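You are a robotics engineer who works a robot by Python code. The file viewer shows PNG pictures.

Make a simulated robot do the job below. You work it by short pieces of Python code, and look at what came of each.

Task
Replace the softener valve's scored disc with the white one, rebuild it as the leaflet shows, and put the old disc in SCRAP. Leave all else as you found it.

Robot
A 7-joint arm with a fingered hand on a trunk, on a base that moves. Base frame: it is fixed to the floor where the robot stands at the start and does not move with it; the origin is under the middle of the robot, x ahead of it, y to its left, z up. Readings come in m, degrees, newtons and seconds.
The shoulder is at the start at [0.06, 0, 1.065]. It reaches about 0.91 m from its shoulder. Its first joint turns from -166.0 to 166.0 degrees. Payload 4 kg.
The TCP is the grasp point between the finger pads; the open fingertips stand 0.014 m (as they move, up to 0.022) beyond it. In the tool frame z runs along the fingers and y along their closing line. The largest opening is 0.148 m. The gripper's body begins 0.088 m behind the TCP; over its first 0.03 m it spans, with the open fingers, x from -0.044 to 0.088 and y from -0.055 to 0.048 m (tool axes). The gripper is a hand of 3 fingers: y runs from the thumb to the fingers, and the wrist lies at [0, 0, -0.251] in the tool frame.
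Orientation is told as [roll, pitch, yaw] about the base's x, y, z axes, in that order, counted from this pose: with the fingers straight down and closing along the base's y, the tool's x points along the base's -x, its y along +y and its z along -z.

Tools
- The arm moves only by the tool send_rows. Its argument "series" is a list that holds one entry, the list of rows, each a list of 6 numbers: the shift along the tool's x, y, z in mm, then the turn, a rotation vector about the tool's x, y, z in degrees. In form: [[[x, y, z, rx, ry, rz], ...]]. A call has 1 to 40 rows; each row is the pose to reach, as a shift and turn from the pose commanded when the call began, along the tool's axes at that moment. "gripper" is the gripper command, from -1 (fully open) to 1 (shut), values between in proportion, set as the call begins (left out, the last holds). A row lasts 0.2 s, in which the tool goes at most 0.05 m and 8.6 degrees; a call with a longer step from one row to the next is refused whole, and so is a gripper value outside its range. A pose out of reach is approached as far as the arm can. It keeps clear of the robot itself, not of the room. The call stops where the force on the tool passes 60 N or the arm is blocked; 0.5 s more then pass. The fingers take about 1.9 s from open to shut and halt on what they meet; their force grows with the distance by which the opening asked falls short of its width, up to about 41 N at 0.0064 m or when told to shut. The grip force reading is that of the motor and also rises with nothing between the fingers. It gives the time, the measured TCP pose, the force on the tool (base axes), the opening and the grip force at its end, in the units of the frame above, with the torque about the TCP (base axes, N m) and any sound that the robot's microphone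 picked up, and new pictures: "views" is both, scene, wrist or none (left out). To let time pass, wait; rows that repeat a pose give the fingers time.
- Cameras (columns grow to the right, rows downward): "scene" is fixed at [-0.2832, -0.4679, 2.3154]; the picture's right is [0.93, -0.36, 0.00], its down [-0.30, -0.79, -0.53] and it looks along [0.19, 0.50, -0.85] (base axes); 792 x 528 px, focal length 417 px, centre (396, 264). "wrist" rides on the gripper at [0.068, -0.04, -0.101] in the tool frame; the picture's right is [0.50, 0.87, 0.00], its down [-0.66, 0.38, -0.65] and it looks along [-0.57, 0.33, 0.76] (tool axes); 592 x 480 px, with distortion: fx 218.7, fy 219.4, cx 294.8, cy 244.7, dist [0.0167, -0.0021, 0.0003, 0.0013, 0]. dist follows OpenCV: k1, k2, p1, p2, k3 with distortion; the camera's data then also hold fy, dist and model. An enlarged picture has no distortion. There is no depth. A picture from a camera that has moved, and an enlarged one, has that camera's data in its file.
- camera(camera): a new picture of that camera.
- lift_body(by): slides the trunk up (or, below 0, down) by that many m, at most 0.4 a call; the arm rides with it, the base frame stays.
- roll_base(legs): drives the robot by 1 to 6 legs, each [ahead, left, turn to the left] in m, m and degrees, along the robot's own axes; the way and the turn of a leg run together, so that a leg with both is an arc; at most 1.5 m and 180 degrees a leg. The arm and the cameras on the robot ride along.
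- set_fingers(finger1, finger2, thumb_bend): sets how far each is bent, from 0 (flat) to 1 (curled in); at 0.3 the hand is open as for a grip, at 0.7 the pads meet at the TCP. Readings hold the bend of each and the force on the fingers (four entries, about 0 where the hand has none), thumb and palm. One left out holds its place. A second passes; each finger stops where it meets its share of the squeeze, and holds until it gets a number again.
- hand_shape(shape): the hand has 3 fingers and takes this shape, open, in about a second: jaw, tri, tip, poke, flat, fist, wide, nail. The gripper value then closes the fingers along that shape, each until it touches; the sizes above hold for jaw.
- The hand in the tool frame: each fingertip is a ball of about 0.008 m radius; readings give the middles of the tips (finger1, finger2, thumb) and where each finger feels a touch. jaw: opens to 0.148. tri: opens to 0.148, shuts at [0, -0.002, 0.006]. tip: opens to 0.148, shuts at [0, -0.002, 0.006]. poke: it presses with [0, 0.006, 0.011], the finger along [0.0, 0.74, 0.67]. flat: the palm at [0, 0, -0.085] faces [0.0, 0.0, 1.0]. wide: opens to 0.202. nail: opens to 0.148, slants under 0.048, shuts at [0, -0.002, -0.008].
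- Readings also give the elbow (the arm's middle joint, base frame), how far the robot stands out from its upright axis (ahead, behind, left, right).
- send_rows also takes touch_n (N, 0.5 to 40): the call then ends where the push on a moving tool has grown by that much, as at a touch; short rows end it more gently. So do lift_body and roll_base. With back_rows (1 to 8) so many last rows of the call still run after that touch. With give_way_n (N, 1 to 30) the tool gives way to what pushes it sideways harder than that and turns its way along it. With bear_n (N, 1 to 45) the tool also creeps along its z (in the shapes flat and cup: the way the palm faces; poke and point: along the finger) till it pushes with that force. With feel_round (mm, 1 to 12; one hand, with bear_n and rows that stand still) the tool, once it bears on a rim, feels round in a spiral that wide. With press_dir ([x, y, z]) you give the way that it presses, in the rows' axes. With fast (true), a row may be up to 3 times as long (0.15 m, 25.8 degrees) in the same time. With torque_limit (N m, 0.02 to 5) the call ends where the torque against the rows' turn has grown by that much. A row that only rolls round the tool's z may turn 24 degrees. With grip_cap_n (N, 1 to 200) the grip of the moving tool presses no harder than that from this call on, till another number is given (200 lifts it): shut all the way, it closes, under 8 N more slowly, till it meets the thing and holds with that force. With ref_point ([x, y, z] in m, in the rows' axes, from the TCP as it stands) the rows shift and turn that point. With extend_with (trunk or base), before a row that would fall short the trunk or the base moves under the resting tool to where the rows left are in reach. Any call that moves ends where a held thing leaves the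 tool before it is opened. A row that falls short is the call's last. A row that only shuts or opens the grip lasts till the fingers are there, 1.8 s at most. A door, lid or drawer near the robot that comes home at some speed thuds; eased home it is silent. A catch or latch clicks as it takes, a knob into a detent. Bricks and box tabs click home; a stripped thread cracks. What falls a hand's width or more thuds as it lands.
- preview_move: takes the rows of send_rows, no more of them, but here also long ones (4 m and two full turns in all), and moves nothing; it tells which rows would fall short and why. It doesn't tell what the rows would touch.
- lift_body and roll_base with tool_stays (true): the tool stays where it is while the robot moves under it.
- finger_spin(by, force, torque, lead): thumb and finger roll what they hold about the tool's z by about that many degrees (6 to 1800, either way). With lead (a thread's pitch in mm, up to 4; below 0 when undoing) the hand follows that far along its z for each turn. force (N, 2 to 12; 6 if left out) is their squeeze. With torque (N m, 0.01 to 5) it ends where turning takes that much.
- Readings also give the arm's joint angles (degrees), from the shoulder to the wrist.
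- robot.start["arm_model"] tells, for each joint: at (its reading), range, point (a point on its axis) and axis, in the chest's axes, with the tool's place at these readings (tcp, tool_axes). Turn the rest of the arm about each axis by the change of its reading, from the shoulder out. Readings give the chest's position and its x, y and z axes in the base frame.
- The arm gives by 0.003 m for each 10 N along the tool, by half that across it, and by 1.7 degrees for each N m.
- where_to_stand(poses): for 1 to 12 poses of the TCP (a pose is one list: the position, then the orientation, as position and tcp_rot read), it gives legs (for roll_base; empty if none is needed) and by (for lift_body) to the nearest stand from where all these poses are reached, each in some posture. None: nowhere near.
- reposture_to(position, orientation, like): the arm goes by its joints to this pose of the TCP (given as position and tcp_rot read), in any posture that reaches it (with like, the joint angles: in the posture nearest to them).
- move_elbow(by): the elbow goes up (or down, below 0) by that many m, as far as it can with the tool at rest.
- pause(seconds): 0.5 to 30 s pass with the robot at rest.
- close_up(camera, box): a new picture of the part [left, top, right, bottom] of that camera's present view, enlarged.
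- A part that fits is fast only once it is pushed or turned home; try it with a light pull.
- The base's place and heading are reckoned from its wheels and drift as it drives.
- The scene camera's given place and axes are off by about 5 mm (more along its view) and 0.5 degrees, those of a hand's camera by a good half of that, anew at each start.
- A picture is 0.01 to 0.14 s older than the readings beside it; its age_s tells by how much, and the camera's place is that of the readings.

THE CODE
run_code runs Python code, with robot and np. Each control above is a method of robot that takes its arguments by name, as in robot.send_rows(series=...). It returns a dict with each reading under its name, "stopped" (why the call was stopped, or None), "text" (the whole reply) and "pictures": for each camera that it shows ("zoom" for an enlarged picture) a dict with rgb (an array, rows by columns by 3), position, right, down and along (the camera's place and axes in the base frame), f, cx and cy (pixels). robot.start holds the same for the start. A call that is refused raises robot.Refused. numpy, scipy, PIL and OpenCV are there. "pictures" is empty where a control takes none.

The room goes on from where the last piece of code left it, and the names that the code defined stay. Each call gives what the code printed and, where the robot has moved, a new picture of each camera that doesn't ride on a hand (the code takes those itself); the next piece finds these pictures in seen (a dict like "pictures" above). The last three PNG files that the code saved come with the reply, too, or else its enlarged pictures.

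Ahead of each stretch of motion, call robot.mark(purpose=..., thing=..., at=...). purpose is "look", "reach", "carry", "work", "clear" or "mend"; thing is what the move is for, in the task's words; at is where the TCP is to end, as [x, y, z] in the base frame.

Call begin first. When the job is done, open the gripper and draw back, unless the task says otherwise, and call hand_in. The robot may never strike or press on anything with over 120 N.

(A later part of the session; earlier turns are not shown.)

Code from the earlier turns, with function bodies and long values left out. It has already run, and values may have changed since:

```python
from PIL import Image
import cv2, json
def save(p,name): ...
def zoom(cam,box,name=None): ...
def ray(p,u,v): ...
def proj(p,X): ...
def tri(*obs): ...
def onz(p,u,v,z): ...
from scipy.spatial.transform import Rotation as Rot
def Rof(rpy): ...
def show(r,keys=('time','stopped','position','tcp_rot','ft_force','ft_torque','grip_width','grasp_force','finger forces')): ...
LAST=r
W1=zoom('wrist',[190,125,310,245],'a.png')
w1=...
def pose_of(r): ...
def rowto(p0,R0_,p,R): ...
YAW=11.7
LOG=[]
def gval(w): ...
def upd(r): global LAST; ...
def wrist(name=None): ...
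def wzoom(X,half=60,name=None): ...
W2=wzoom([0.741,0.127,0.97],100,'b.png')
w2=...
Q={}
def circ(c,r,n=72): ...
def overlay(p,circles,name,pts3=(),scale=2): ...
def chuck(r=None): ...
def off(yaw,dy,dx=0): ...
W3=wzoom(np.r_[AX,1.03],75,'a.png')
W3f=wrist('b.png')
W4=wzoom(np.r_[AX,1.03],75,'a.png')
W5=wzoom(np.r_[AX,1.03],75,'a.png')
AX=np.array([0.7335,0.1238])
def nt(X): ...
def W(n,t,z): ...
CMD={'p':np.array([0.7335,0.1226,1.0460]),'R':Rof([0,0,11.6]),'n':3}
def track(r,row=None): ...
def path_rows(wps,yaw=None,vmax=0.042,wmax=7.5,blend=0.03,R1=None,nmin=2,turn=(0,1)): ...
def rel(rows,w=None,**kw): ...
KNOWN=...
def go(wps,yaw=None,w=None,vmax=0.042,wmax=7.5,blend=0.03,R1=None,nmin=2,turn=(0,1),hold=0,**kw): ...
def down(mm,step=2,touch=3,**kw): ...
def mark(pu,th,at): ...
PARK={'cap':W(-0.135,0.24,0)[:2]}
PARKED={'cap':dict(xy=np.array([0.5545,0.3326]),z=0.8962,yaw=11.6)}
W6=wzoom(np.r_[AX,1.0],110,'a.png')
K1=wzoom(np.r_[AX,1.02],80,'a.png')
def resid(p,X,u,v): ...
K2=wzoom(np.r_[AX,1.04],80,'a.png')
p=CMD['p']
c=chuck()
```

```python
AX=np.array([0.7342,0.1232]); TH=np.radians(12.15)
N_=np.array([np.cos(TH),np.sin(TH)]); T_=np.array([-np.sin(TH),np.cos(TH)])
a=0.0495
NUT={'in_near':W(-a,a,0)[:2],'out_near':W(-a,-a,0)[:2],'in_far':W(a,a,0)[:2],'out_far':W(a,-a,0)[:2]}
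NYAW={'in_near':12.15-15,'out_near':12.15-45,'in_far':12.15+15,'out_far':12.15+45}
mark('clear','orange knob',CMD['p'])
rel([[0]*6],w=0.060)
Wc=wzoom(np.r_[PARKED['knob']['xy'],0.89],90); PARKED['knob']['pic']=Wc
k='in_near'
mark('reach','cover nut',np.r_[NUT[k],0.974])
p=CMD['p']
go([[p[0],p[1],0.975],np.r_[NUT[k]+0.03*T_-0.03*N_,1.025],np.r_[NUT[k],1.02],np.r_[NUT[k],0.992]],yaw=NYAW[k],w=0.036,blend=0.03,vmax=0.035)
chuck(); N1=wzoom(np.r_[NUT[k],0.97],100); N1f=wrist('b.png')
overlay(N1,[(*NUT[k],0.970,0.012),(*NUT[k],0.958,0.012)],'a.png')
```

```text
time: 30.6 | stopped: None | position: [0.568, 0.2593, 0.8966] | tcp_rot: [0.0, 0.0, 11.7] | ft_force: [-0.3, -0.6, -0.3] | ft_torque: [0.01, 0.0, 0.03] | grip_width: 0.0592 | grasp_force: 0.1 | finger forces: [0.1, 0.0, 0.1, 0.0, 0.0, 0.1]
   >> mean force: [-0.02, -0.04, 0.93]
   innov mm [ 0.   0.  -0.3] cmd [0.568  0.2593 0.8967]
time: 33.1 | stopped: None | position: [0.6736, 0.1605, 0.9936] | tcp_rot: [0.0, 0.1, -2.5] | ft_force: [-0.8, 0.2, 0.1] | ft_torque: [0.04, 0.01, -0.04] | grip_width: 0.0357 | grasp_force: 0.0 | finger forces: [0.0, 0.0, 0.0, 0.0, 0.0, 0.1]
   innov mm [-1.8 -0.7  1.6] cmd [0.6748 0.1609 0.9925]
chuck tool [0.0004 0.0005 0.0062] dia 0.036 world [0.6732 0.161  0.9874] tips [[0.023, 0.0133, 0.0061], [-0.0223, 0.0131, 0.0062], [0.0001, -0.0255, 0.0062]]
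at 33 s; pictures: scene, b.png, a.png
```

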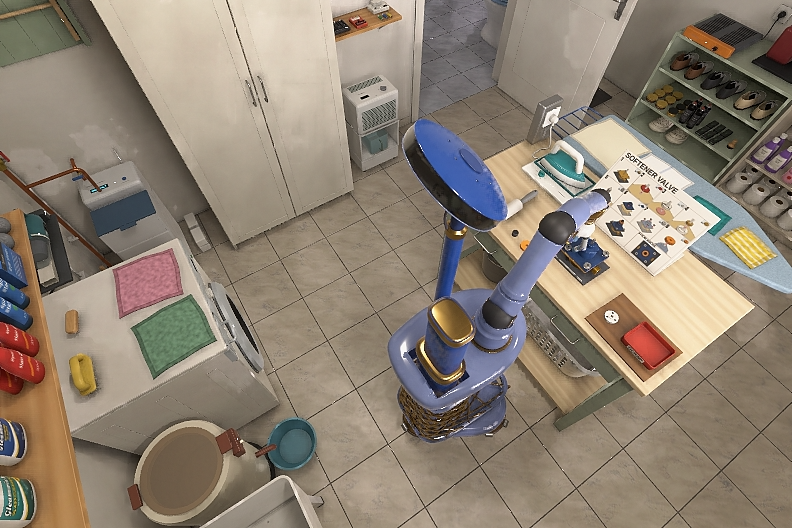

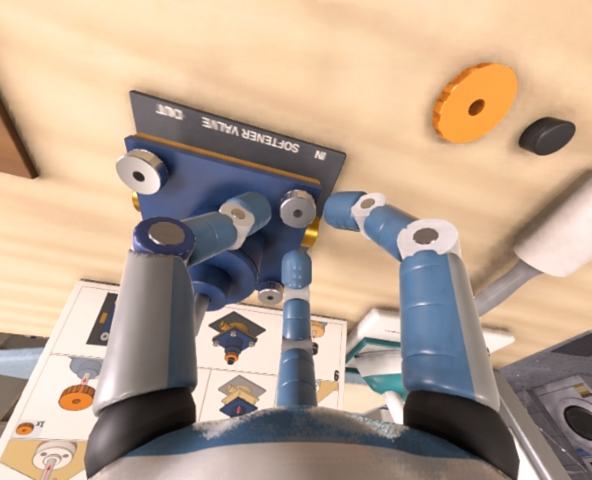

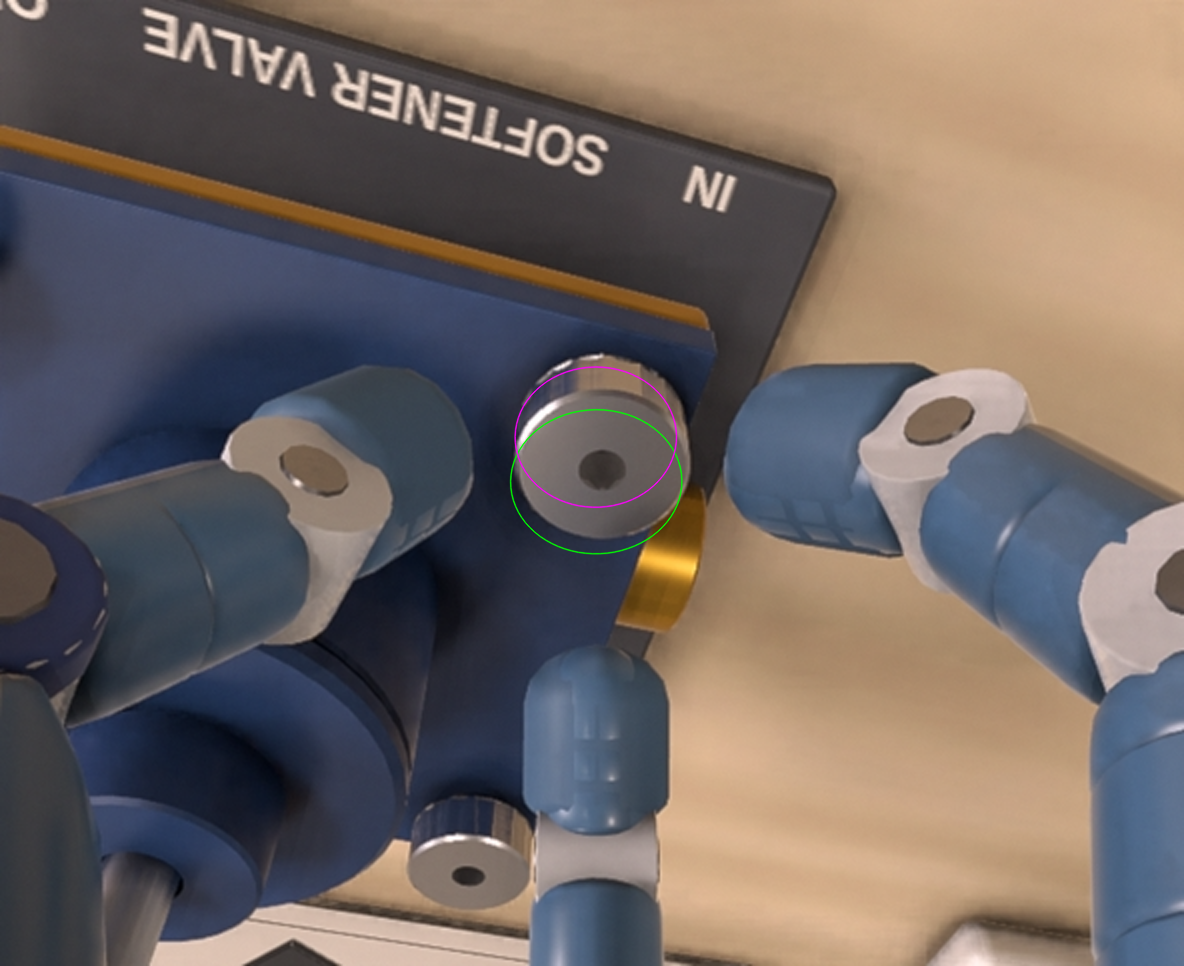

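```python
from scipy.optimize import least_squares
def hole(p,u,v,rad):
    g=cv2.cvtColor(np.ascontiguousarray(p['rgb']).astype(np.uint8),cv2.COLOR_RGB2GRAY).astype(float)
    yy,xx=np.mgrid[:g.shape[0],:g.shape[1]]
    for _ in range(3):
        d=np.hypot(xx-u,yy-v); ring=np.median(g[(d>1.5*rad)&(d<2.0*rad)]); core=np.percentile(g[d<0.7*rad],70)
        wgt=np.clip((ring-g)/(ring-core+1e-6),0,1)*(d<1.5*rad); wgt[wgt<0.3]=0
        u,v=(wgt*xx).sum()/wgt.sum(),(wgt*yy).sum()/wgt.sum()
    return u,v
OBS=[]
def addobs(p,k,u,v,auto=True,hr=0.0033):
    if auto:
        X=np.r_[NUT[k],0.97]; rad=hr*p['f']/((X-p['position'])@p['along']); u2,v2=hole(p,u,v,rad)
        if np.hypot(u2-u,v2-v)<rad*0.6+1: u,v=u2,v2
        else: print('kept',k,u,v,u2,v2)
    OBS.append((p,k,u,v))
W1['tcp']=pose_of([l for l in LOG][0])
for k in NUT: addobs(W1,k,*w1['nut_'+k]); addobs(W2,k,*w2['nut_'+k])
for p,k,uv in [(W3,'in_near',(569,38)),(W4,'in_near',(563,33)),(W4,'out_far',(43.5,169)),(W5,'in_near',(563,41)),(W5,'out_far',(56,176)),(W6,'in_near',(469,160)),(W6,'in_far',(335,337)),(K1,'in_near',(573,56)),(K2,'in_near',(544,49)),(N1,'in_near',(301,234.5)),(N1,'in_far',(234,438))]: addobs(p,k,*uv)
addobs(N1f,'out_near',139,176)
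addobs(W3f,'out_near',262.5,80); addobs(W3f,'in_near',381,157)
addobs(W6,'stem',298,298,False); addobs(K1,'stem',297,307,False)
SG={'in_near':(-1,1),'out_near':(-1,-1),'in_far':(1,1),'out_far':(1,-1)}
CAL=np.zeros(6)
def fixcam(p,cal=None,dp=np.zeros(3)):
    cal=CAL if cal is None else cal
    R=p['tcp'][1]; dR=R@Rot.from_rotvec(cal[3:],degrees=True).as_matrix()@R.T
    q=dict(p); q['position']=p['position']+R@cal[:3]/1000+dp
    for a_ in ('right','down','along'): q[a_]=dR@p[a_]
    return q
CH=[(0.7335,0.1244),(0.7335,0.1233),(0.7353,0.1237),(0.7347,0.122)]
EXTRA=[]
def BA(verbose=True):
    keys=[]; 
    for p,*_ in OBS:
        kk=tuple(p['tcp'][0]); 
        if kk not in keys: keys.append(kk)
    def model(x,k):
        c=x[6:8]/1000; th=np.radians(x[8]); n=np.array([np.cos(th),np.sin(th)]); t=np.array([-n[1],n[0]])
        if k=='stem': return np.r_[c,x[11]/1000]
        if k.startswith('stud_'): s=SG[k[5:]]; return np.r_[c+(s[0]*n+s[1]*t)*x[9]/1000,x[12]/1000]
        s=SG[k]; return np.r_[c+(s[0]*n+s[1]*t)*x[9]/1000,x[10]/1000]
    def f(x):
        res=[]
        for p,k,u,v in OBS:
            i=keys.index(tuple(p['tcp'][0])); q=fixcam(p,x[:6],x[13+3*i:16+3*i]/1000); X=model(x,k)
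            d=(X-q['position'])@q['along']; s=0.15+d*1000*0.001
            res+=list((proj(q,X)[0]-[u,v])*d/p['f']*1000/s)
        res+=list(x[:3]/2.0)+list(x[3:6]/0.3)+list(x[13:]/0.5)+[(x[12]-965)/20]
        for c in CH: res+=list((x[6:8]-np.array(c)*1000)/0.9)
        for k,c in EXTRA: res+=list((model(x,k)[:2]-np.array(c))*1000/0.9)
        return np.array(res)
    x0=np.r_[np.zeros(6),AX*1000,12.15,49.5,970,1040,965,np.zeros(3*len(keys))]
    s=least_squares(f,x0,loss='soft_l1'); x=s.x
    sd=np.sqrt(np.diag(np.linalg.inv(s.jac.T@s.jac)))
    if verbose:
        print('cal',x[:6],'sd',sd[:6]); print('valve',x[6:13],'sd',sd[6:13]); print('rms',np.sqrt(np.mean(s.fun[:2*len(OBS)]**2)),'pose err rms',np.sqrt(np.mean(x[13:]**2))); print(np.round(x[13:].reshape(-1,3),1).tolist())
    return x,model
x,model=BA()
```

```text
cal [ 0.1495 -0.5448 -0.0118  0.132  -0.0781 -0.0337] sd [0.869  0.7706 2.     0.1388 0.1086 0.2035]
valve [ 734.0205  123.5806   12.3509   49.9094  967.3231 1037.8527  965.    ] sd [ 0.6074  0.5588  0.2325  0.2567  2.2311  2.1358 20.    ]
rms 0.33379277354183906 pose err rms 0.5247132038318832
[[0.1, -0.2, 0.1], [1.5, 0.1, -0.2], [-1.1, -0.3, 0.1], [-0.2, 0.5, 0.2], [0.6, -0.0, 0.1], [-0.6, 0.1, 0.1], [-0.7, -0.2, -0.1], [0.4, -0.9, -0.2], [0.4, 1.0, -0.1]]
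at 33 s; pictures: none, as the robot has not moved
```

```python
def setvalve(x):
    global AX,TH,N_,T_,NUT,CAL
    CAL=x[:6].copy(); AX=x[6:8]/1000; TH=np.radians(x[8])
    N_=np.array([np.cos(TH),np.sin(TH)]); T_=np.array([-np.sin(TH),np.cos(TH)])
    NUT={k:W(s[0]*0.05,s[1]*0.05,0)[:2] for k,s in SG.items()}
setvalve(x); print(NUT)
def tool(d): return CMD['R'].T@np.array(d)*1000
def descend(xy,z,step=3,touch=3,lead=0.4,**kw):
    # lateral correction from the measured pose is spread over the first part of the way down
    pm=np.array(LAST['position']); d=np.r_[np.array(xy)-pm[:2],z-pm[2]]
    n=max(2,int(np.ceil(abs(d[2])*1000/step))); rows=[]
    for i in range(1,n+1):
        s=i/n; rows.append(list(tool([d[0]*min(1,s/lead),d[1]*min(1,s/lead),d[2]*s]))+[0,0,0])
    if touch: kw['touch_n']=touch
    return rel(rows,**kw)
k='in_near'
descend(NUT[k],0.964,3,2.5)
chuck(); N2=wzoom(np.r_[NUT[k],0.967],100,'a.png')
```

```text
{'in_near': array([0.6745, 0.1617]), 'out_near': array([0.6959, 0.064 ]), 'in_far': array([0.7722, 0.1831]), 'out_far': array([0.7936, 0.0854])}
time: 35.5 | stopped: None | position: [0.675, 0.1634, 0.9642] | tcp_rot: [0.0, 0.0, -2.5] | ft_force: [0.4, -0.3, 0.8] | ft_torque: [0.02, -0.09, -0.01] | grip_width: 0.0362 | grasp_force: 0.1 | finger forces: [0.0, 0.1, 0.0, 0.1, 0.0, 0.0]
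   innov mm [-0.7  1.2  1.3] cmd [0.6755 0.1625 0.9633]
chuck tool [0.0004 0.0005 0.0062] dia 0.036 world [0.6746 0.1639 0.958 ] tips [[0.023, 0.0133, 0.0061], [-0.0223, 0.0131, 0.0062], [0.0001, -0.0255, 0.0062]]
at 35 s; pictures: scene, a.png
```

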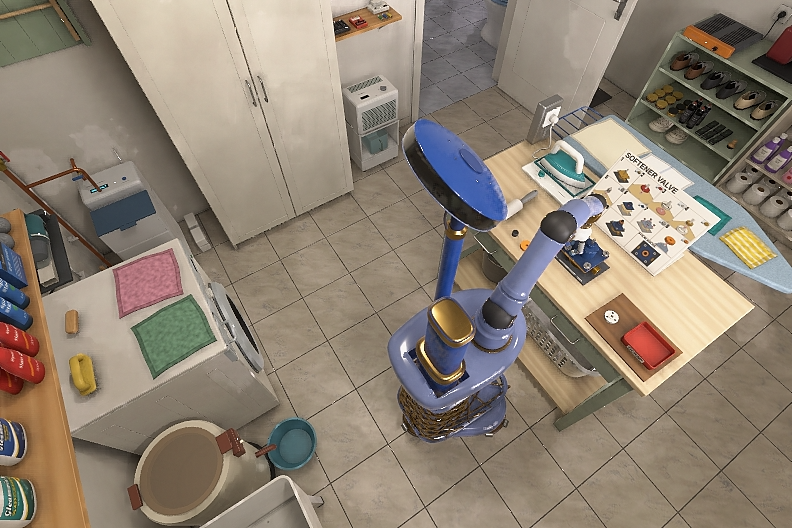

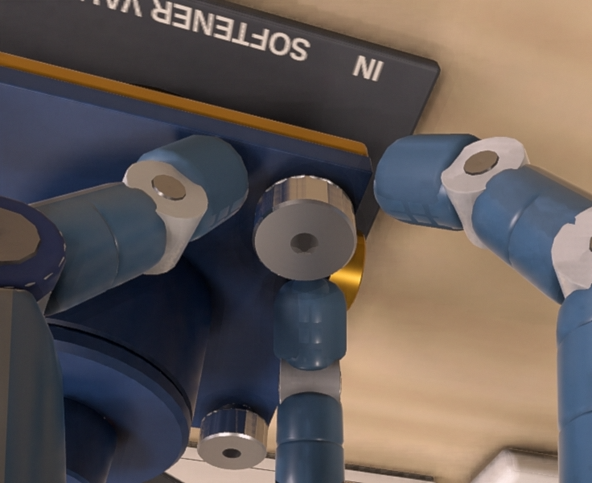

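```python
def ov2(p,name,circles=(),tips=None,scale=2,balls=()):
    q=fixcam(p)
    im=cv2.resize(np.ascontiguousarray(p['rgb']).astype(np.uint8),None,fx=scale,fy=scale,interpolation=cv2.INTER_CUBIC)
    cols=[(0,255,0),(255,0,255),(0,255,255),(255,255,0),(255,0,0)]
    def pl(X,c):
        uv=(proj(q,X)+0.5)*scale-0.5; cv2.polylines(im,[np.round(uv*16).astype(np.int32)],False,c,1,cv2.LINE_AA,4)
    for i,(x_,y_,z_,r_) in enumerate(circles): pl(circ([x_,y_,z_],r_),cols[i%5])
    if tips is not None:
        for t in tips:
            c=p['tcp'][0]+p['tcp'][1]@np.array(t); d=c-q['position']; d/=np.linalg.norm(d)
            e1=np.cross(d,[0,0,1.]); e1/=np.linalg.norm(e1); e2=np.cross(d,e1); a_=np.linspace(0,2*np.pi,50)[:,None]
            pl(c+0.008*(np.cos(a_)*e1+np.sin(a_)*e2),(255,255,0))
    Image.fromarray(im).save(name)
addobs(N2,'in_near',304,242); addobs(N2,'in_far',231,452)
x,model=BA(); setvalve(x)
N2z=wzoom(np.r_[NUT[k],0.960],62)
ov2(N2z,'a.png',[(*NUT[k],x[10]/1000,0.012),(*NUT[k],x[10]/1000-0.012,0.012)],LAST['fingertips'])
zoom('scene',[555,215,615,275],'b.png');
```

```text
cal [ 0.1953 -0.8194 -0.0066  0.0865 -0.0501 -0.0133] sd [0.8381 0.7408 2.     0.121  0.0978 0.1884]
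valve [ 734.1088  123.653    12.3186   50.1005  966.5818 1037.3988  965.    ] sd [ 0.6062  0.5574  0.2129  0.2203  2.1629  2.1133 20.    ]
rms 0.3181225986953046 pose err rms 0.5345852305790225
[[-0.0, -0.2, 0.1], [1.5, 0.1, -0.1], [-1.1, -0.2, 0.0], [-0.3, 0.5, 0.1], [0.6, 0.0, 0.1], [-0.6, 0.1, 0.1], [-0.9, -0.1, -0.1], [0.4, -0.9, -0.2], [0.1, 1.3, -0.3], [0.4, -0.3, 0.2]]
at 35 s; pictures: a.png, b.png
```

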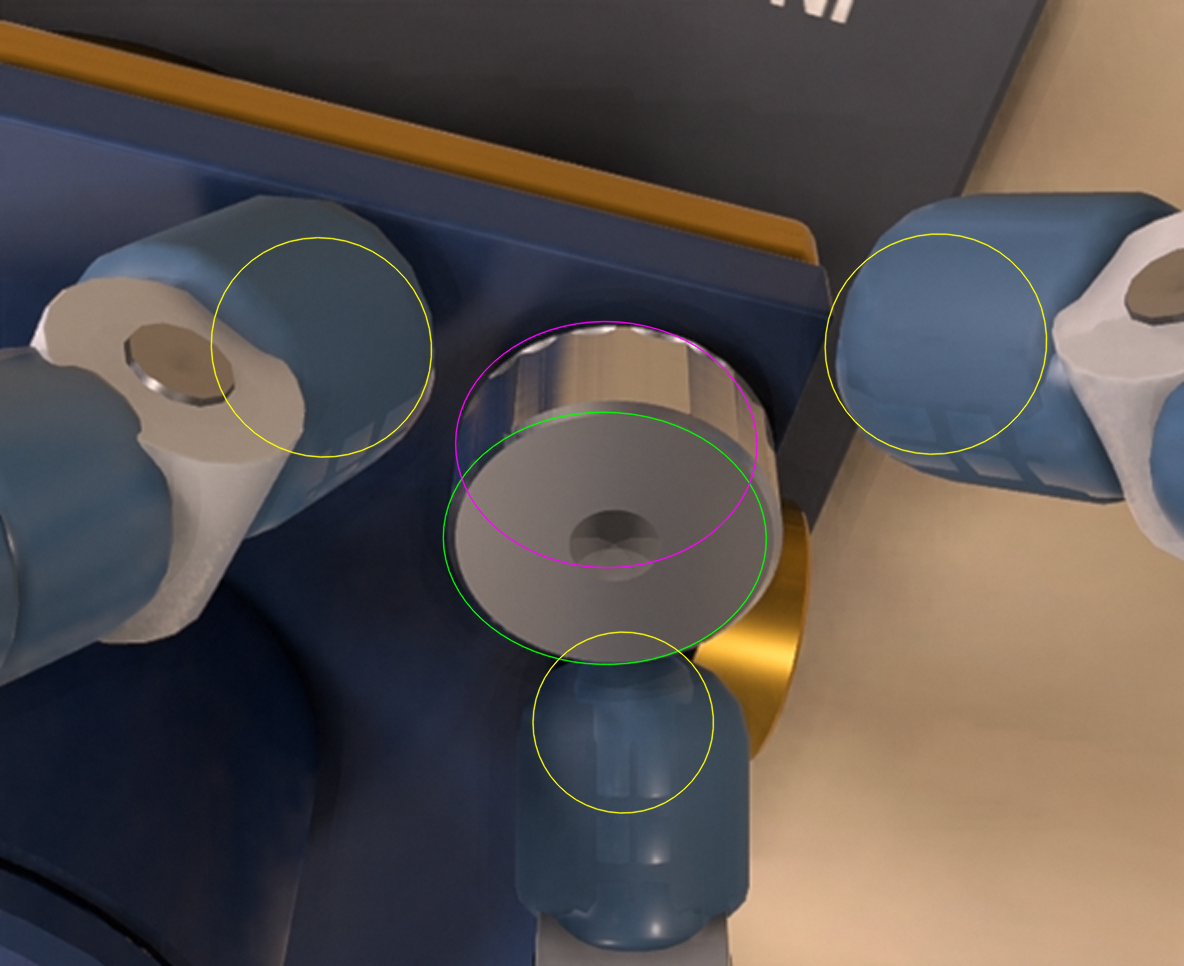

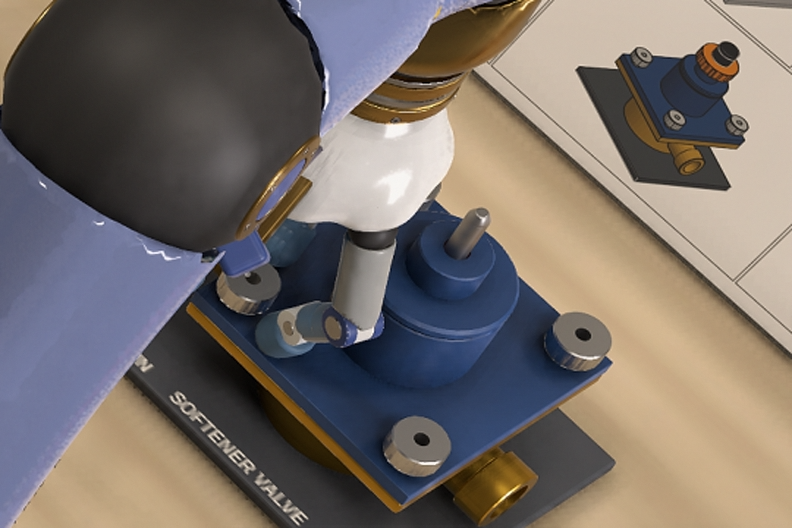

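```python
mark('work','cover nut',np.r_[NUT[k],0.966])
r=rel([[-0.4,-1.4,-1.0,0,0,0]]*3,gripper=1,grip_cap_n=8); chuck(); print(r.get('touch'))
N3=wzoom(np.r_[NUT[k],0.960],62,'a.png')
```

```text
time: 36.5 | stopped: None | position: [0.6756, 0.162, 0.9645] | tcp_rot: [0.0, 0.0, -2.5] | ft_force: [0.5, 1.3, 2.0] | ft_torque: [0.0, -0.03, 0.06] | grip_width: 0.0163 | grasp_force: 6.8 | finger forces: [1.1, 3.0, 0.0, 0.1, 1.4, 0.0]
   >> mean force: [0.46, -0.07, 1.94]
   innov mm [-0.2  0.9  0.2] cmd [0.6757 0.1614 0.9644]
chuck tool [0.0009 0.0011 0.0065] dia 0.0199 world [0.6747 0.1632 0.958 ] tips [[0.0165, 0.0101, 0.0054], [-0.0153, 0.0088, 0.0065], [-0.0003, -0.0168, 0.0075]]
[[0.0108, 0.0076, 0.0073], [-0.0113, 0.0078, 0.0113], [-0.0001, -0.0124, 0.007]]
at 36 s; pictures: scene, a.png
```

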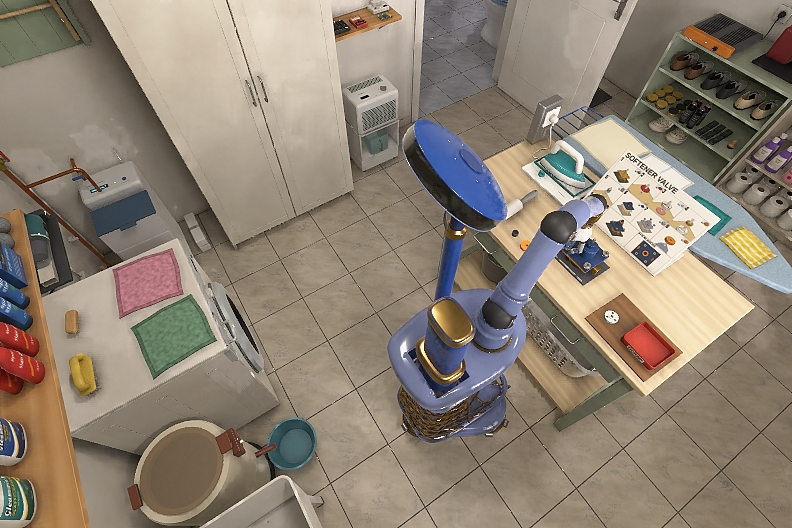

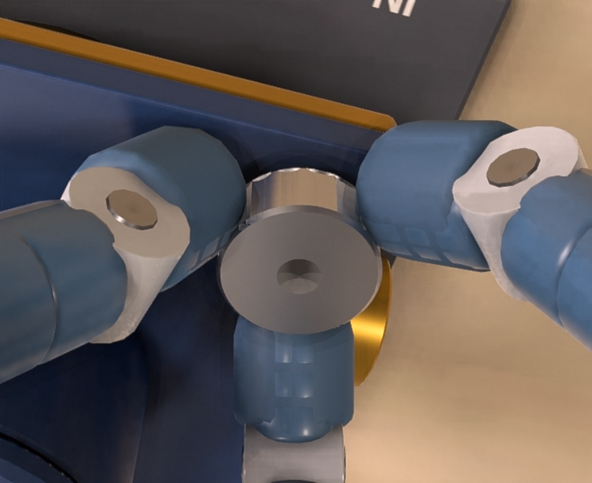

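```python
def spin(**kw):
    r=upd(robot.finger_spin(**kw)); show(r)
    for l in r['text'].split('\n'):
        if l.split(':')[0] not in KNOWN: print('   >>',l)
    print('   joints',r['joint angles']); track(r,None); return r
r=spin(by=-20,force=9,lead=-2)
print(r['text'])
N4=wzoom(np.r_[NUT[k],0.960],62,'a.png')
```

```text
time: 41.6 | stopped: None | position: [0.6753, 0.1621, 0.9636] | tcp_rot: [-0.1, 0.0, 17.6] | ft_force: [0.2, -0.6, 0.4] | ft_torque: [-0.02, -0.05, 0.01] | grip_width: 0.027 | grasp_force: 0.1 | finger forces: [0.0, 0.0, 0.0, 0.1, 0.0, 0.0]
   >> mean force: [-0.35, 0.01, -0.57]
   >> fingers rolled: -20.0
   >> strokes: 1
   joints [-10.8, 25.0, 2.0, 97.0, -1.1, 58.0, -82.8]
time: 41.6
position: [0.6753, 0.1621, 0.9636]
tcp_rot: [-0.1, 0.0, 17.6]
ft_force: [0.2, -0.6, 0.4]
mean force: [-0.35, 0.01, -0.57]
ft_torque: [-0.02, -0.05, 0.01]
grip_width: 0.027
grasp_force: 0.1
shape: tip
bend: [0.63, 0.63, 0.63]
finger forces: [0.0, 0.0, 0.0, 0.1, 0.0, 0.0]
fingertips: [[0.0185, 0.011, 0.0059], [-0.0178, 0.0112, 0.0061], [-0.0004, -0.0207, 0.0059]]
joint angles: [-10.8, 25.0, 2.0, 97.0, -1.1, 58.0, -82.8]
elbow: [0.4098, 0.0382, 1.3553]
trunk travel left (down, up): [-0.5, 0.09]
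robot x, y, heading: [0.1914, -0.0399, 11.5]
stands out: [0.575, 0.344, 0.319, 0.302]
chest position: [0.1883, -0.0399, 1.0654]
chest axes: [[0.9794, 0.2018, -0.0001], [-0.2018, 0.9794, -0.0001], [0.0001, 0.0001, 1.0]]
fingers rolled: -20.0
strokes: 1
at 42 s; pictures: scene, a.png
```

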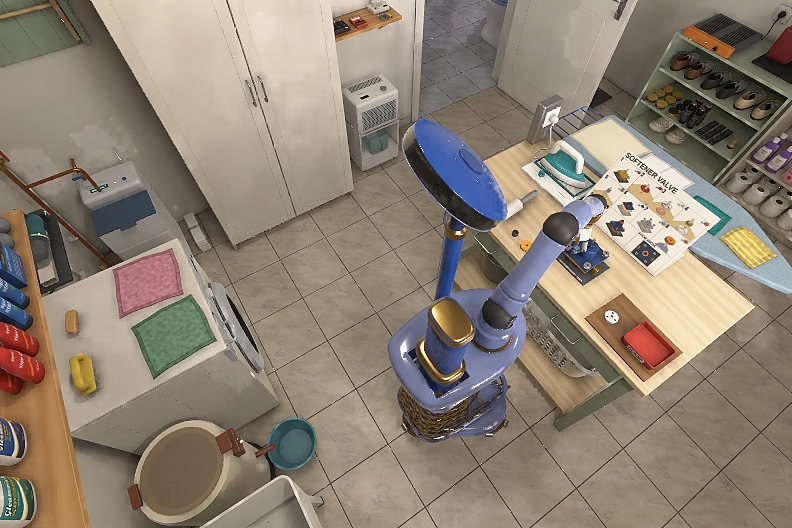

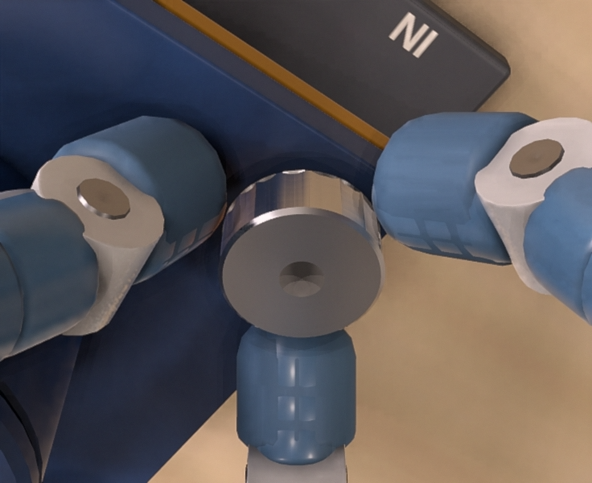

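```python
N4f=wrist(); 
Image.fromarray(cv2.resize(N4f['rgb'],None,fx=2,fy=2,interpolation=cv2.INTER_CUBIC)).save('a.png')
zoom('scene',[555,215,615,275],'b.png')
def toolray(p,u,v):
    o,d=ray(fixcam(p),u,v); P_,R_=p['tcp']; return R_.T@(o-P_),R_.T@d
def onfinger(p,u,v,ang,hw):
    o,d=toolray(p,u,v); e=np.array([np.cos(np.radians(ang)),np.sin(np.radians(ang)),0]); n=np.array([-e[1],e[0],0])
    if n@o<0: n=-n
    s=(hw-n@o)/(n@d); X=o+s*d; return round(X@e,4),round(X[2],4)
for hw in (0.008,0.010,0.012):
    print(hw,'f1 distal',onfinger(N1f,371,202,30,hw),'f1 mid',onfinger(N1f,427,236,30,hw),'th distal',onfinger(N1f,237,213,270,hw),'th mid',onfinger(N1f,165,233,270,hw))
cs=[(*AX,z_,r_) for z_,r_ in ((0.9545,0.033),(0.9945,0.033),(0.9945,0.016),(1.008,0.016))]
ov2(K2,'c.png',cs)
```

```text
0.008 f1 distal (np.float64(0.0438), np.float64(-0.0093)) f1 mid (np.float64(0.0547), np.float64(-0.0417)) th distal (np.float64(0.0381), np.float64(-0.0145)) th mid (np.float64(0.0578), np.float64(-0.0423))
0.01 f1 distal (np.float64(0.0437), np.float64(-0.0122)) f1 mid (np.float64(0.0542), np.float64(-0.0436)) th distal (np.float64(0.0382), np.float64(-0.0173)) th mid (np.float64(0.0573), np.float64(-0.0442))
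0.012 f1 distal (np.float64(0.0435), np.float64(-0.0151)) f1 mid (np.float64(0.0537), np.float64(-0.0455)) th distal (np.float64(0.0384), np.float64(-0.0201)) th mid (np.float64(0.0568), np.float64(-0.0461))
at 42 s; pictures: a.png, b.png, c.png
```

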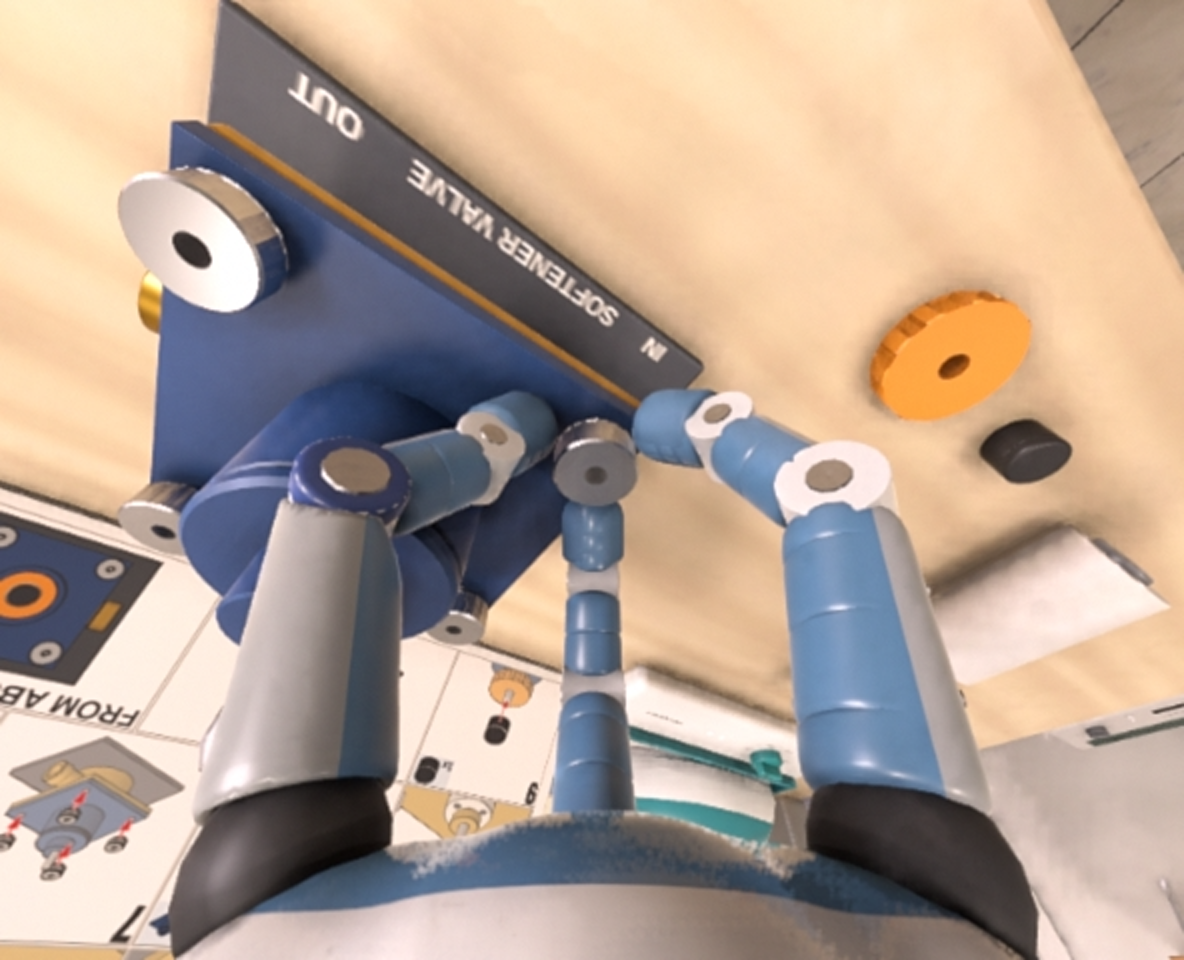

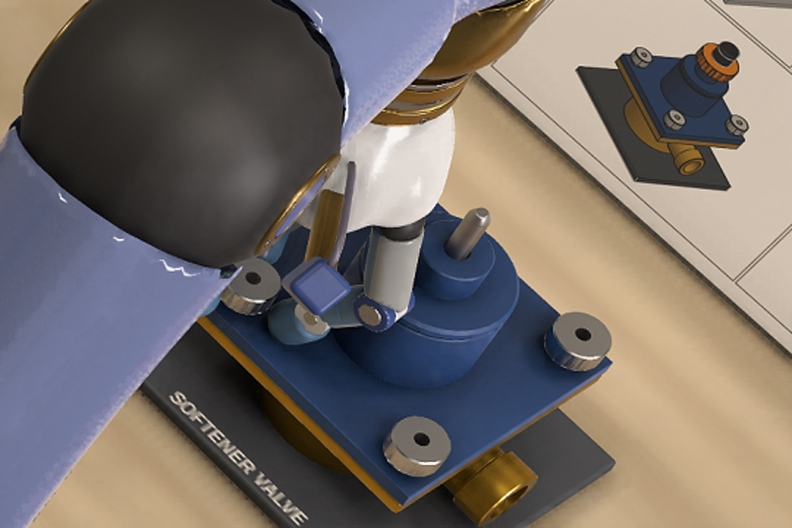

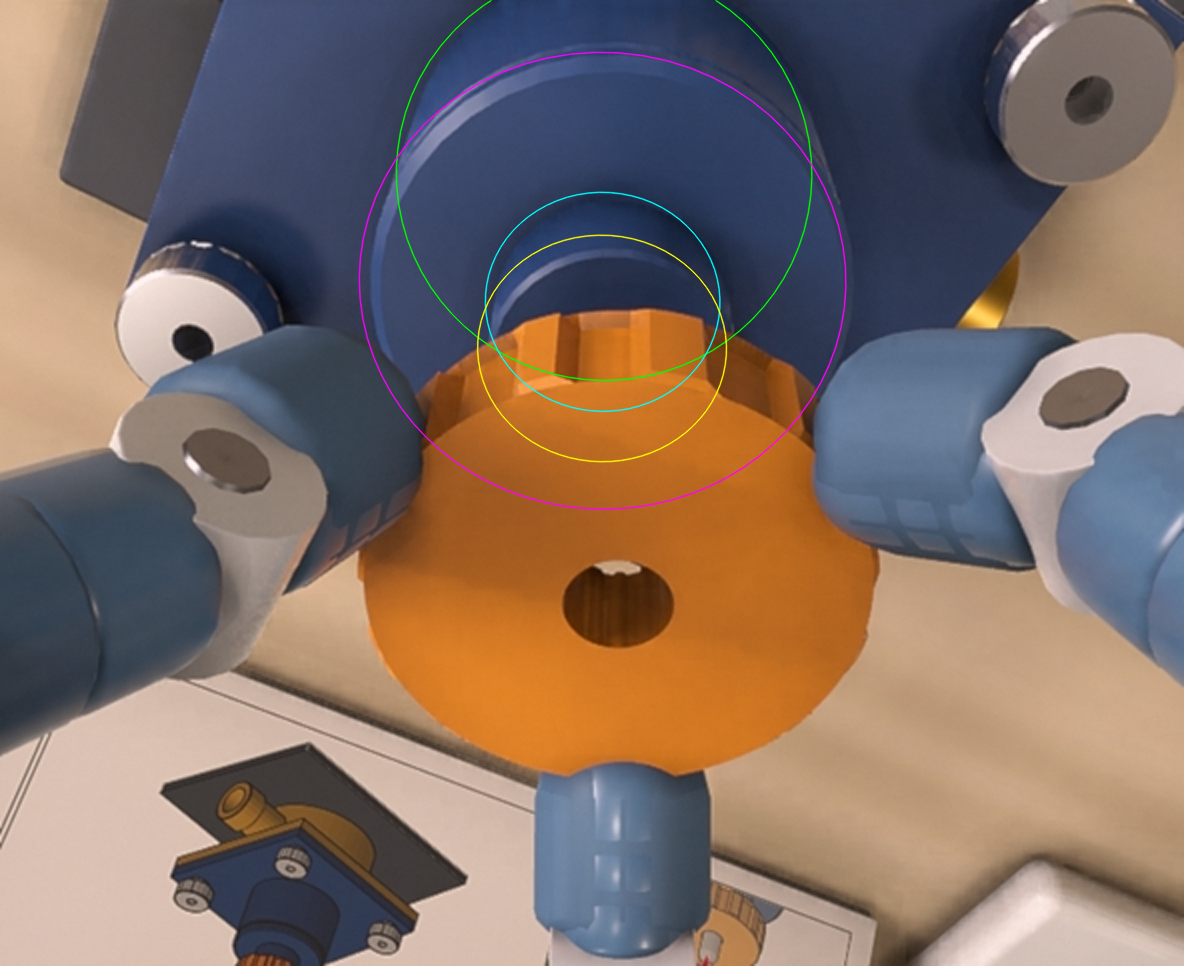

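```python
import time
NYAW={'in_near':12.3-15,'out_near':12.3-45,'in_far':12.3+15,'out_far':12.3+45}
def yaw_now(): 
    return np.degrees(np.arctan2(*(CMD['R']@np.array([0,1.,0]))[[1,0]]))-90
def wrap(a): return (a+180)%360-180
def roll_rows(dyaw,base=(0,0,0),start=0,mx=23.5):
    n=int(np.ceil(abs(dyaw)/mx)); return [list(base)+[0,0,-(start+dyaw*(i+1)/n)] for i in range(n)]
def quiet(rows,w=None,**kw):
    if w is not None: kw['gripper']=gval(w)
    rows=[[float(x) for x in q] for q in rows]
    r=upd(robot.send_rows(series=[rows],**kw))
    import io,contextlib
    with contextlib.redirect_stdout(io.StringIO()): track(r,None if 'bear_n' in kw else rows[-1])
    return r
def brief(tag,r):
    ex=[l for l in r['text'].split('\n') if l.split(':')[0] not in KNOWN]
    print(tag,f"t{r['time']} p{r['position']} yaw{r['tcp_rot'][2]} F{r['ft_force']} Tz{r['ft_torque'][2]} w{r['grip_width']} g{r['grasp_force']}",ex)
k='in_near'
d=wrap(NYAW[k]-23.5-yaw_now())
sh=list(tool([0,0,0.0018]))
r=quiet([sh+[0,0,0]]+roll_rows(d,sh),w=0.031); brief('back',r)
A0=wzoom(np.r_[NUT[k],0.960],62,'a.png')
r=quiet([[0]*6]+roll_rows(47),gripper=1,grip_cap_n=15,torque_limit=0.6); brief('turn',r); chuck()
A1=wzoom(np.r_[NUT[k],0.960],62,'b.png')
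r=quiet([[0,0,-1.5,0,0,0],[0,0,-3,0,0,0],[0,0,-3,0,0,0],[0,0,-3,0,0,0]],touch_n=6); brief('pull',r)
A2=wzoom(np.r_[NUT[k],0.960],62,'c.png')
```

```text
back t42.7 p[0.6751, 0.1625, 0.9662] yaw-26.3 F[-1.1, 0.5, 0.0] Tz0.02 w0.0303 g0.0 []
turn t44.4 p[0.6754, 0.1619, 0.9657] yaw20.6 F[0.0, 0.2, 0.4] Tz-0.01 w0.0199 g10.6 []
chuck tool [0.0004 0.0004 0.0054] dia 0.0186 world [0.6749 0.1621 0.9603] tips [[0.0153, 0.0091, 0.0053], [-0.0152, 0.0079, 0.0054], [-0.0008, -0.0169, 0.0055]]
pull t45.3 p[0.6749, 0.1617, 0.9678] yaw20.6 F[-0.6, 0.0, -4.0] Tz0.0 w0.019 g14.8 ['mean force: [-0.61, -0.5, -3.71]']
at 45 s; pictures: scene, a.png, b.png, c.png
```

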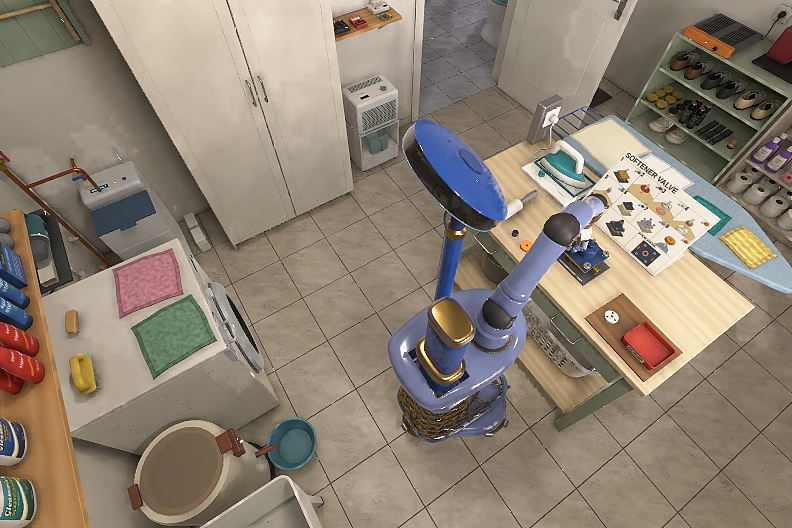

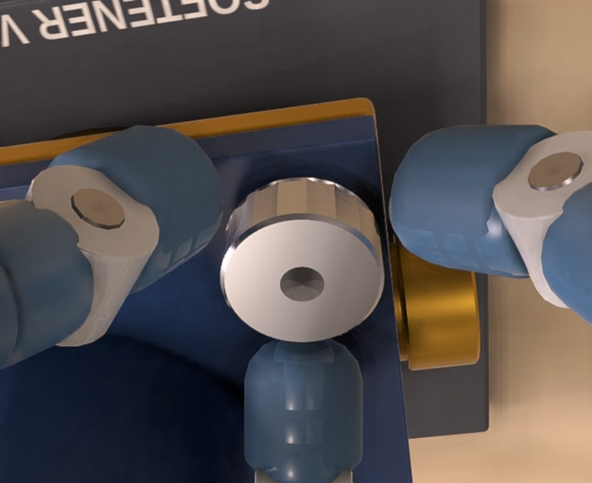

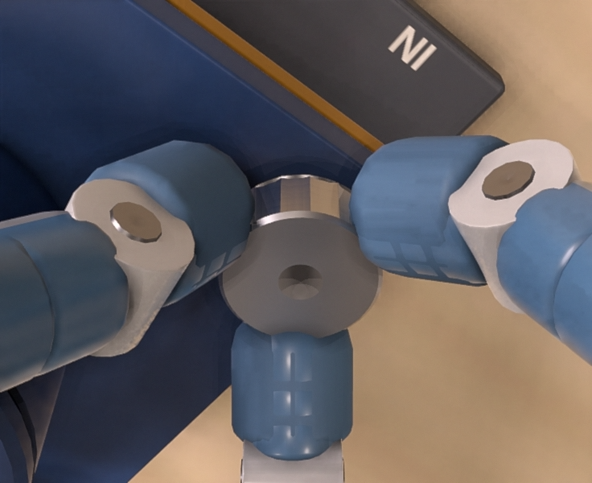

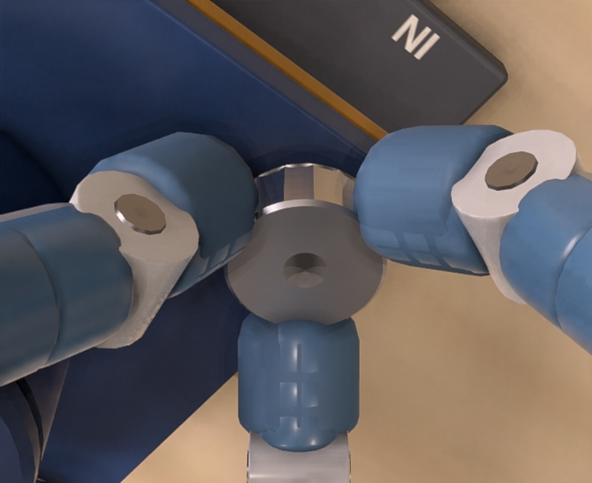

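```python
def nut_z(k,zg):
    p=wzoom(np.r_[NUT[k],zg-0.004],62); q=fixcam(p); X=np.r_[NUT[k],zg]; u,v=proj(q,X)[0]
    rad=0.0033*p['f']/((X-q['position'])@q['along'])
    u,v=hole(p,u,v,rad*1.3); u,v=hole(p,u,v,rad)
    o,d=ray(q,u,v); s=((NUT[k]-o[:2])@d[:2])/(d[:2]@d[:2]); X=o+s*d
    return X[2],(X[:2]-NUT[k])*1000,p
TURN={'in_near':20+47}
def undo_stroke(k,zt,pull=3,half=23.5):
    pm=np.array(LAST['position'])
    dxy=NUT[k]+NOFF.get(k,0)-pm[:2]; dxy=dxy*0.5 if np.linalg.norm(dxy)>0.0008 else dxy*0
    sh=list(tool([dxy[0],dxy[1],zt-CMD['p'][2]]))
    r=quiet([[0]*6,sh+[0,0,0]]+roll_rows(wrap(NYAW[k]-half-yaw_now()),sh),w=0.031)
    if r['stopped'] or np.linalg.norm(r['ft_force'])>4: brief('back!',r); return None
    z0=CMD['p'][2]
    rows=[[0]*6]+roll_rows(2*half)
    if pull: rows+=[[0,0,-pull,0,0,-2*half]]*3
    r=quiet(rows,gripper=1,grip_cap_n=15,torque_limit=0.6); TURN[k]=TURN.get(k,0)+2*half
    brief(f'{TURN[k]:.0f}',r)
    if r['stopped']: return None
    return r
NOFF={'in_near':np.array([0.0004,0.0002])}
def meanF(r):
    for l in r['text'].split('\n'):
        if l.startswith('mean force'): return np.array(json.loads(l.split(':')[1]))
    return np.array(r['ft_force'])
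zn,e,p=nut_z(k,0.9665); print(zn,e); PICS=[p]
zt=0.9658
for i in range(4):
    r=undo_stroke(k,zt)
    if r is None: break
    zn,e,p=nut_z(k,zn); print('   nut z',round(zn,4),e); PICS.append(p)
    if meanF(r)[2]>-1.5: break
save(PICS[0],'a.png'); save(PICS[-1],'b.png')
```

```text
0.9696959130090181 [ 4.3347 -3.9741]
114 t49.8 p[0.6745, 0.1627, 0.9645] yaw20.6 F[0.1, 0.4, -5.1] Tz-0.06 w0.0203 g15.0 ['mean force: [0.36, 0.33, -4.31]']
   nut z 0.9721 [ 4.774  -4.4386]
161 t54.5 p[0.675, 0.1629, 0.9669] yaw21.2 F[-2.7, 2.0, -5.1] Tz-0.07 w0.0214 g14.9 ['mean force: [-1.99, 1.64, -5.3]']
   nut z 0.9702 [ 4.3464 -3.9221]
208 t59.4 p[0.6758, 0.1613, 0.9653] yaw21.2 F[-1.4, -0.4, -6.0] Tz-0.04 w0.0198 g15.4 ['mean force: [-1.18, -1.17, -6.07]']
   nut z 0.9723 [ 4.4666 -4.0175]
255 t63.9 p[0.6752, 0.1616, 0.9647] yaw21.1 F[2.6, 0.6, -6.2] Tz0.0 w0.0197 g15.3 ['mean force: [1.59, 0.7, -6.07]']
   nut z 0.9722 [ 4.4768 -4.0618]
at 64 s; pictures: scene, a.png, b.png
```

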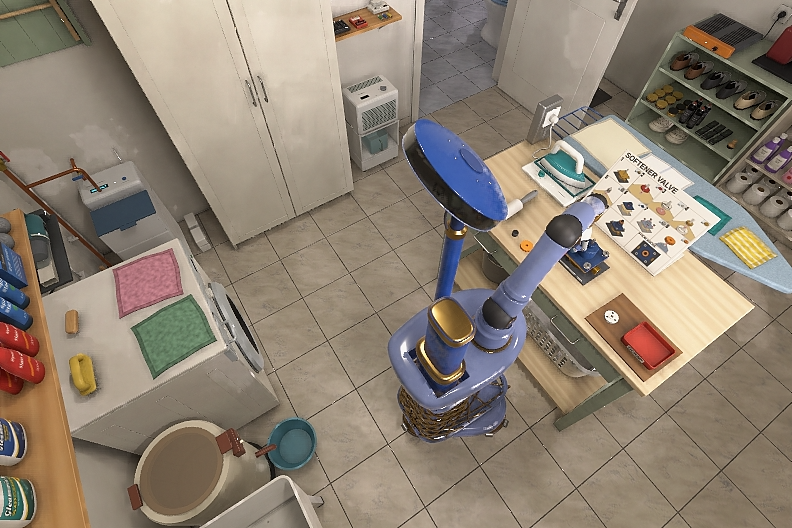

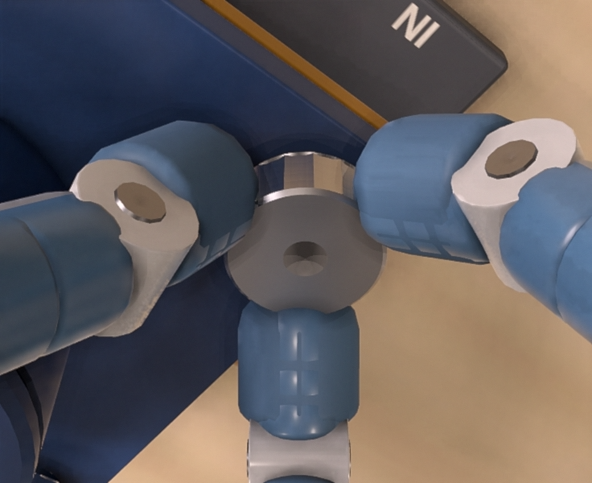

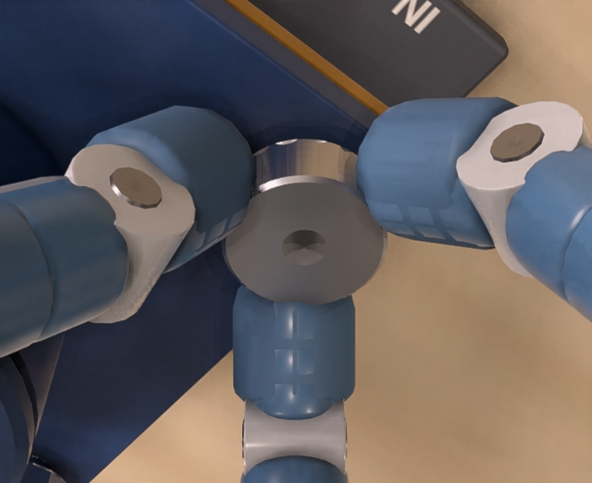

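```python
for l in LOG[-11:]: print(l['time'],l['position'],l['tcp_rot'],l['ft_force'],l['grip_width'],l['chest position'][2])
def ortho(p,c,z,half=0.03,res=0.0001):
    q=fixcam(p); g=np.arange(-half,half,res); A,B=np.meshgrid(g,g)
    X=np.stack([c[0]-B*N_[0]-A*T_[0],c[1]-B*N_[1]-A*T_[1],np.full_like(A,z)],-1).reshape(-1,3)
    uv=proj(q,X).reshape(*A.shape,2).astype(np.float32)
    return cv2.remap(np.ascontiguousarray(p['rgb']).astype(np.uint8),uv[...,0],uv[...,1],cv2.INTER_CUBIC)
ims=[ortho(p,NUT[k],0.9545) for p in (N3,PICS[0],PICS[-1])]
for im in ims:
    cv2.circle(im,(300,300),120,(0,255,0),1); cv2.rectangle(im,(300-125,-5),(700,300+125),(255,0,255),1)
Image.fromarray(np.hstack(ims)).save('a.png')
```

```text
42.7 [0.6751, 0.1625, 0.9662] [-0.1, 0.1, -26.3] [-1.1, 0.5, 0.0] 0.0303 1.0654
44.4 [0.6754, 0.1619, 0.9657] [-0.2, 0.0, 20.6] [0.0, 0.2, 0.4] 0.0199 1.0654
45.3 [0.6749, 0.1617, 0.9678] [0.0, -0.1, 20.6] [-0.6, 0.0, -4.0] 0.019 1.0654
47.4 [0.6763, 0.162, 0.9644] [0.0, 0.0, -26.5] [-0.3, 0.7, 0.3] 0.0317 1.0654
49.8 [0.6745, 0.1627, 0.9645] [0.0, 0.0, 20.6] [0.1, 0.4, -5.1] 0.0203 1.0654
52.3 [0.6751, 0.163, 0.9669] [0.1, -0.3, -26.6] [-0.7, -0.1, -0.7] 0.0305 1.0654
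54.5 [0.675, 0.1629, 0.9669] [-0.1, 0.1, 21.2] [-2.7, 2.0, -5.1] 0.0214 1.0654
57.5 [0.6754, 0.1609, 0.9648] [0.0, 0.1, -26.4] [0.7, 0.5, 0.3] 0.0308 1.0654
59.4 [0.6758, 0.1613, 0.9653] [-0.1, 0.2, 21.2] [-1.4, -0.4, -6.0] 0.0198 1.0653
61.9 [0.6747, 0.1605, 0.9665] [0.0, 0.2, -26.4] [0.0, 1.0, -0.6] 0.0316 1.0654
63.9 [0.6752, 0.1616, 0.9647] [-0.2, 0.2, 21.1] [2.6, 0.6, -6.2] 0.0197 1.0653
at 64 s; pictures: a.png
```

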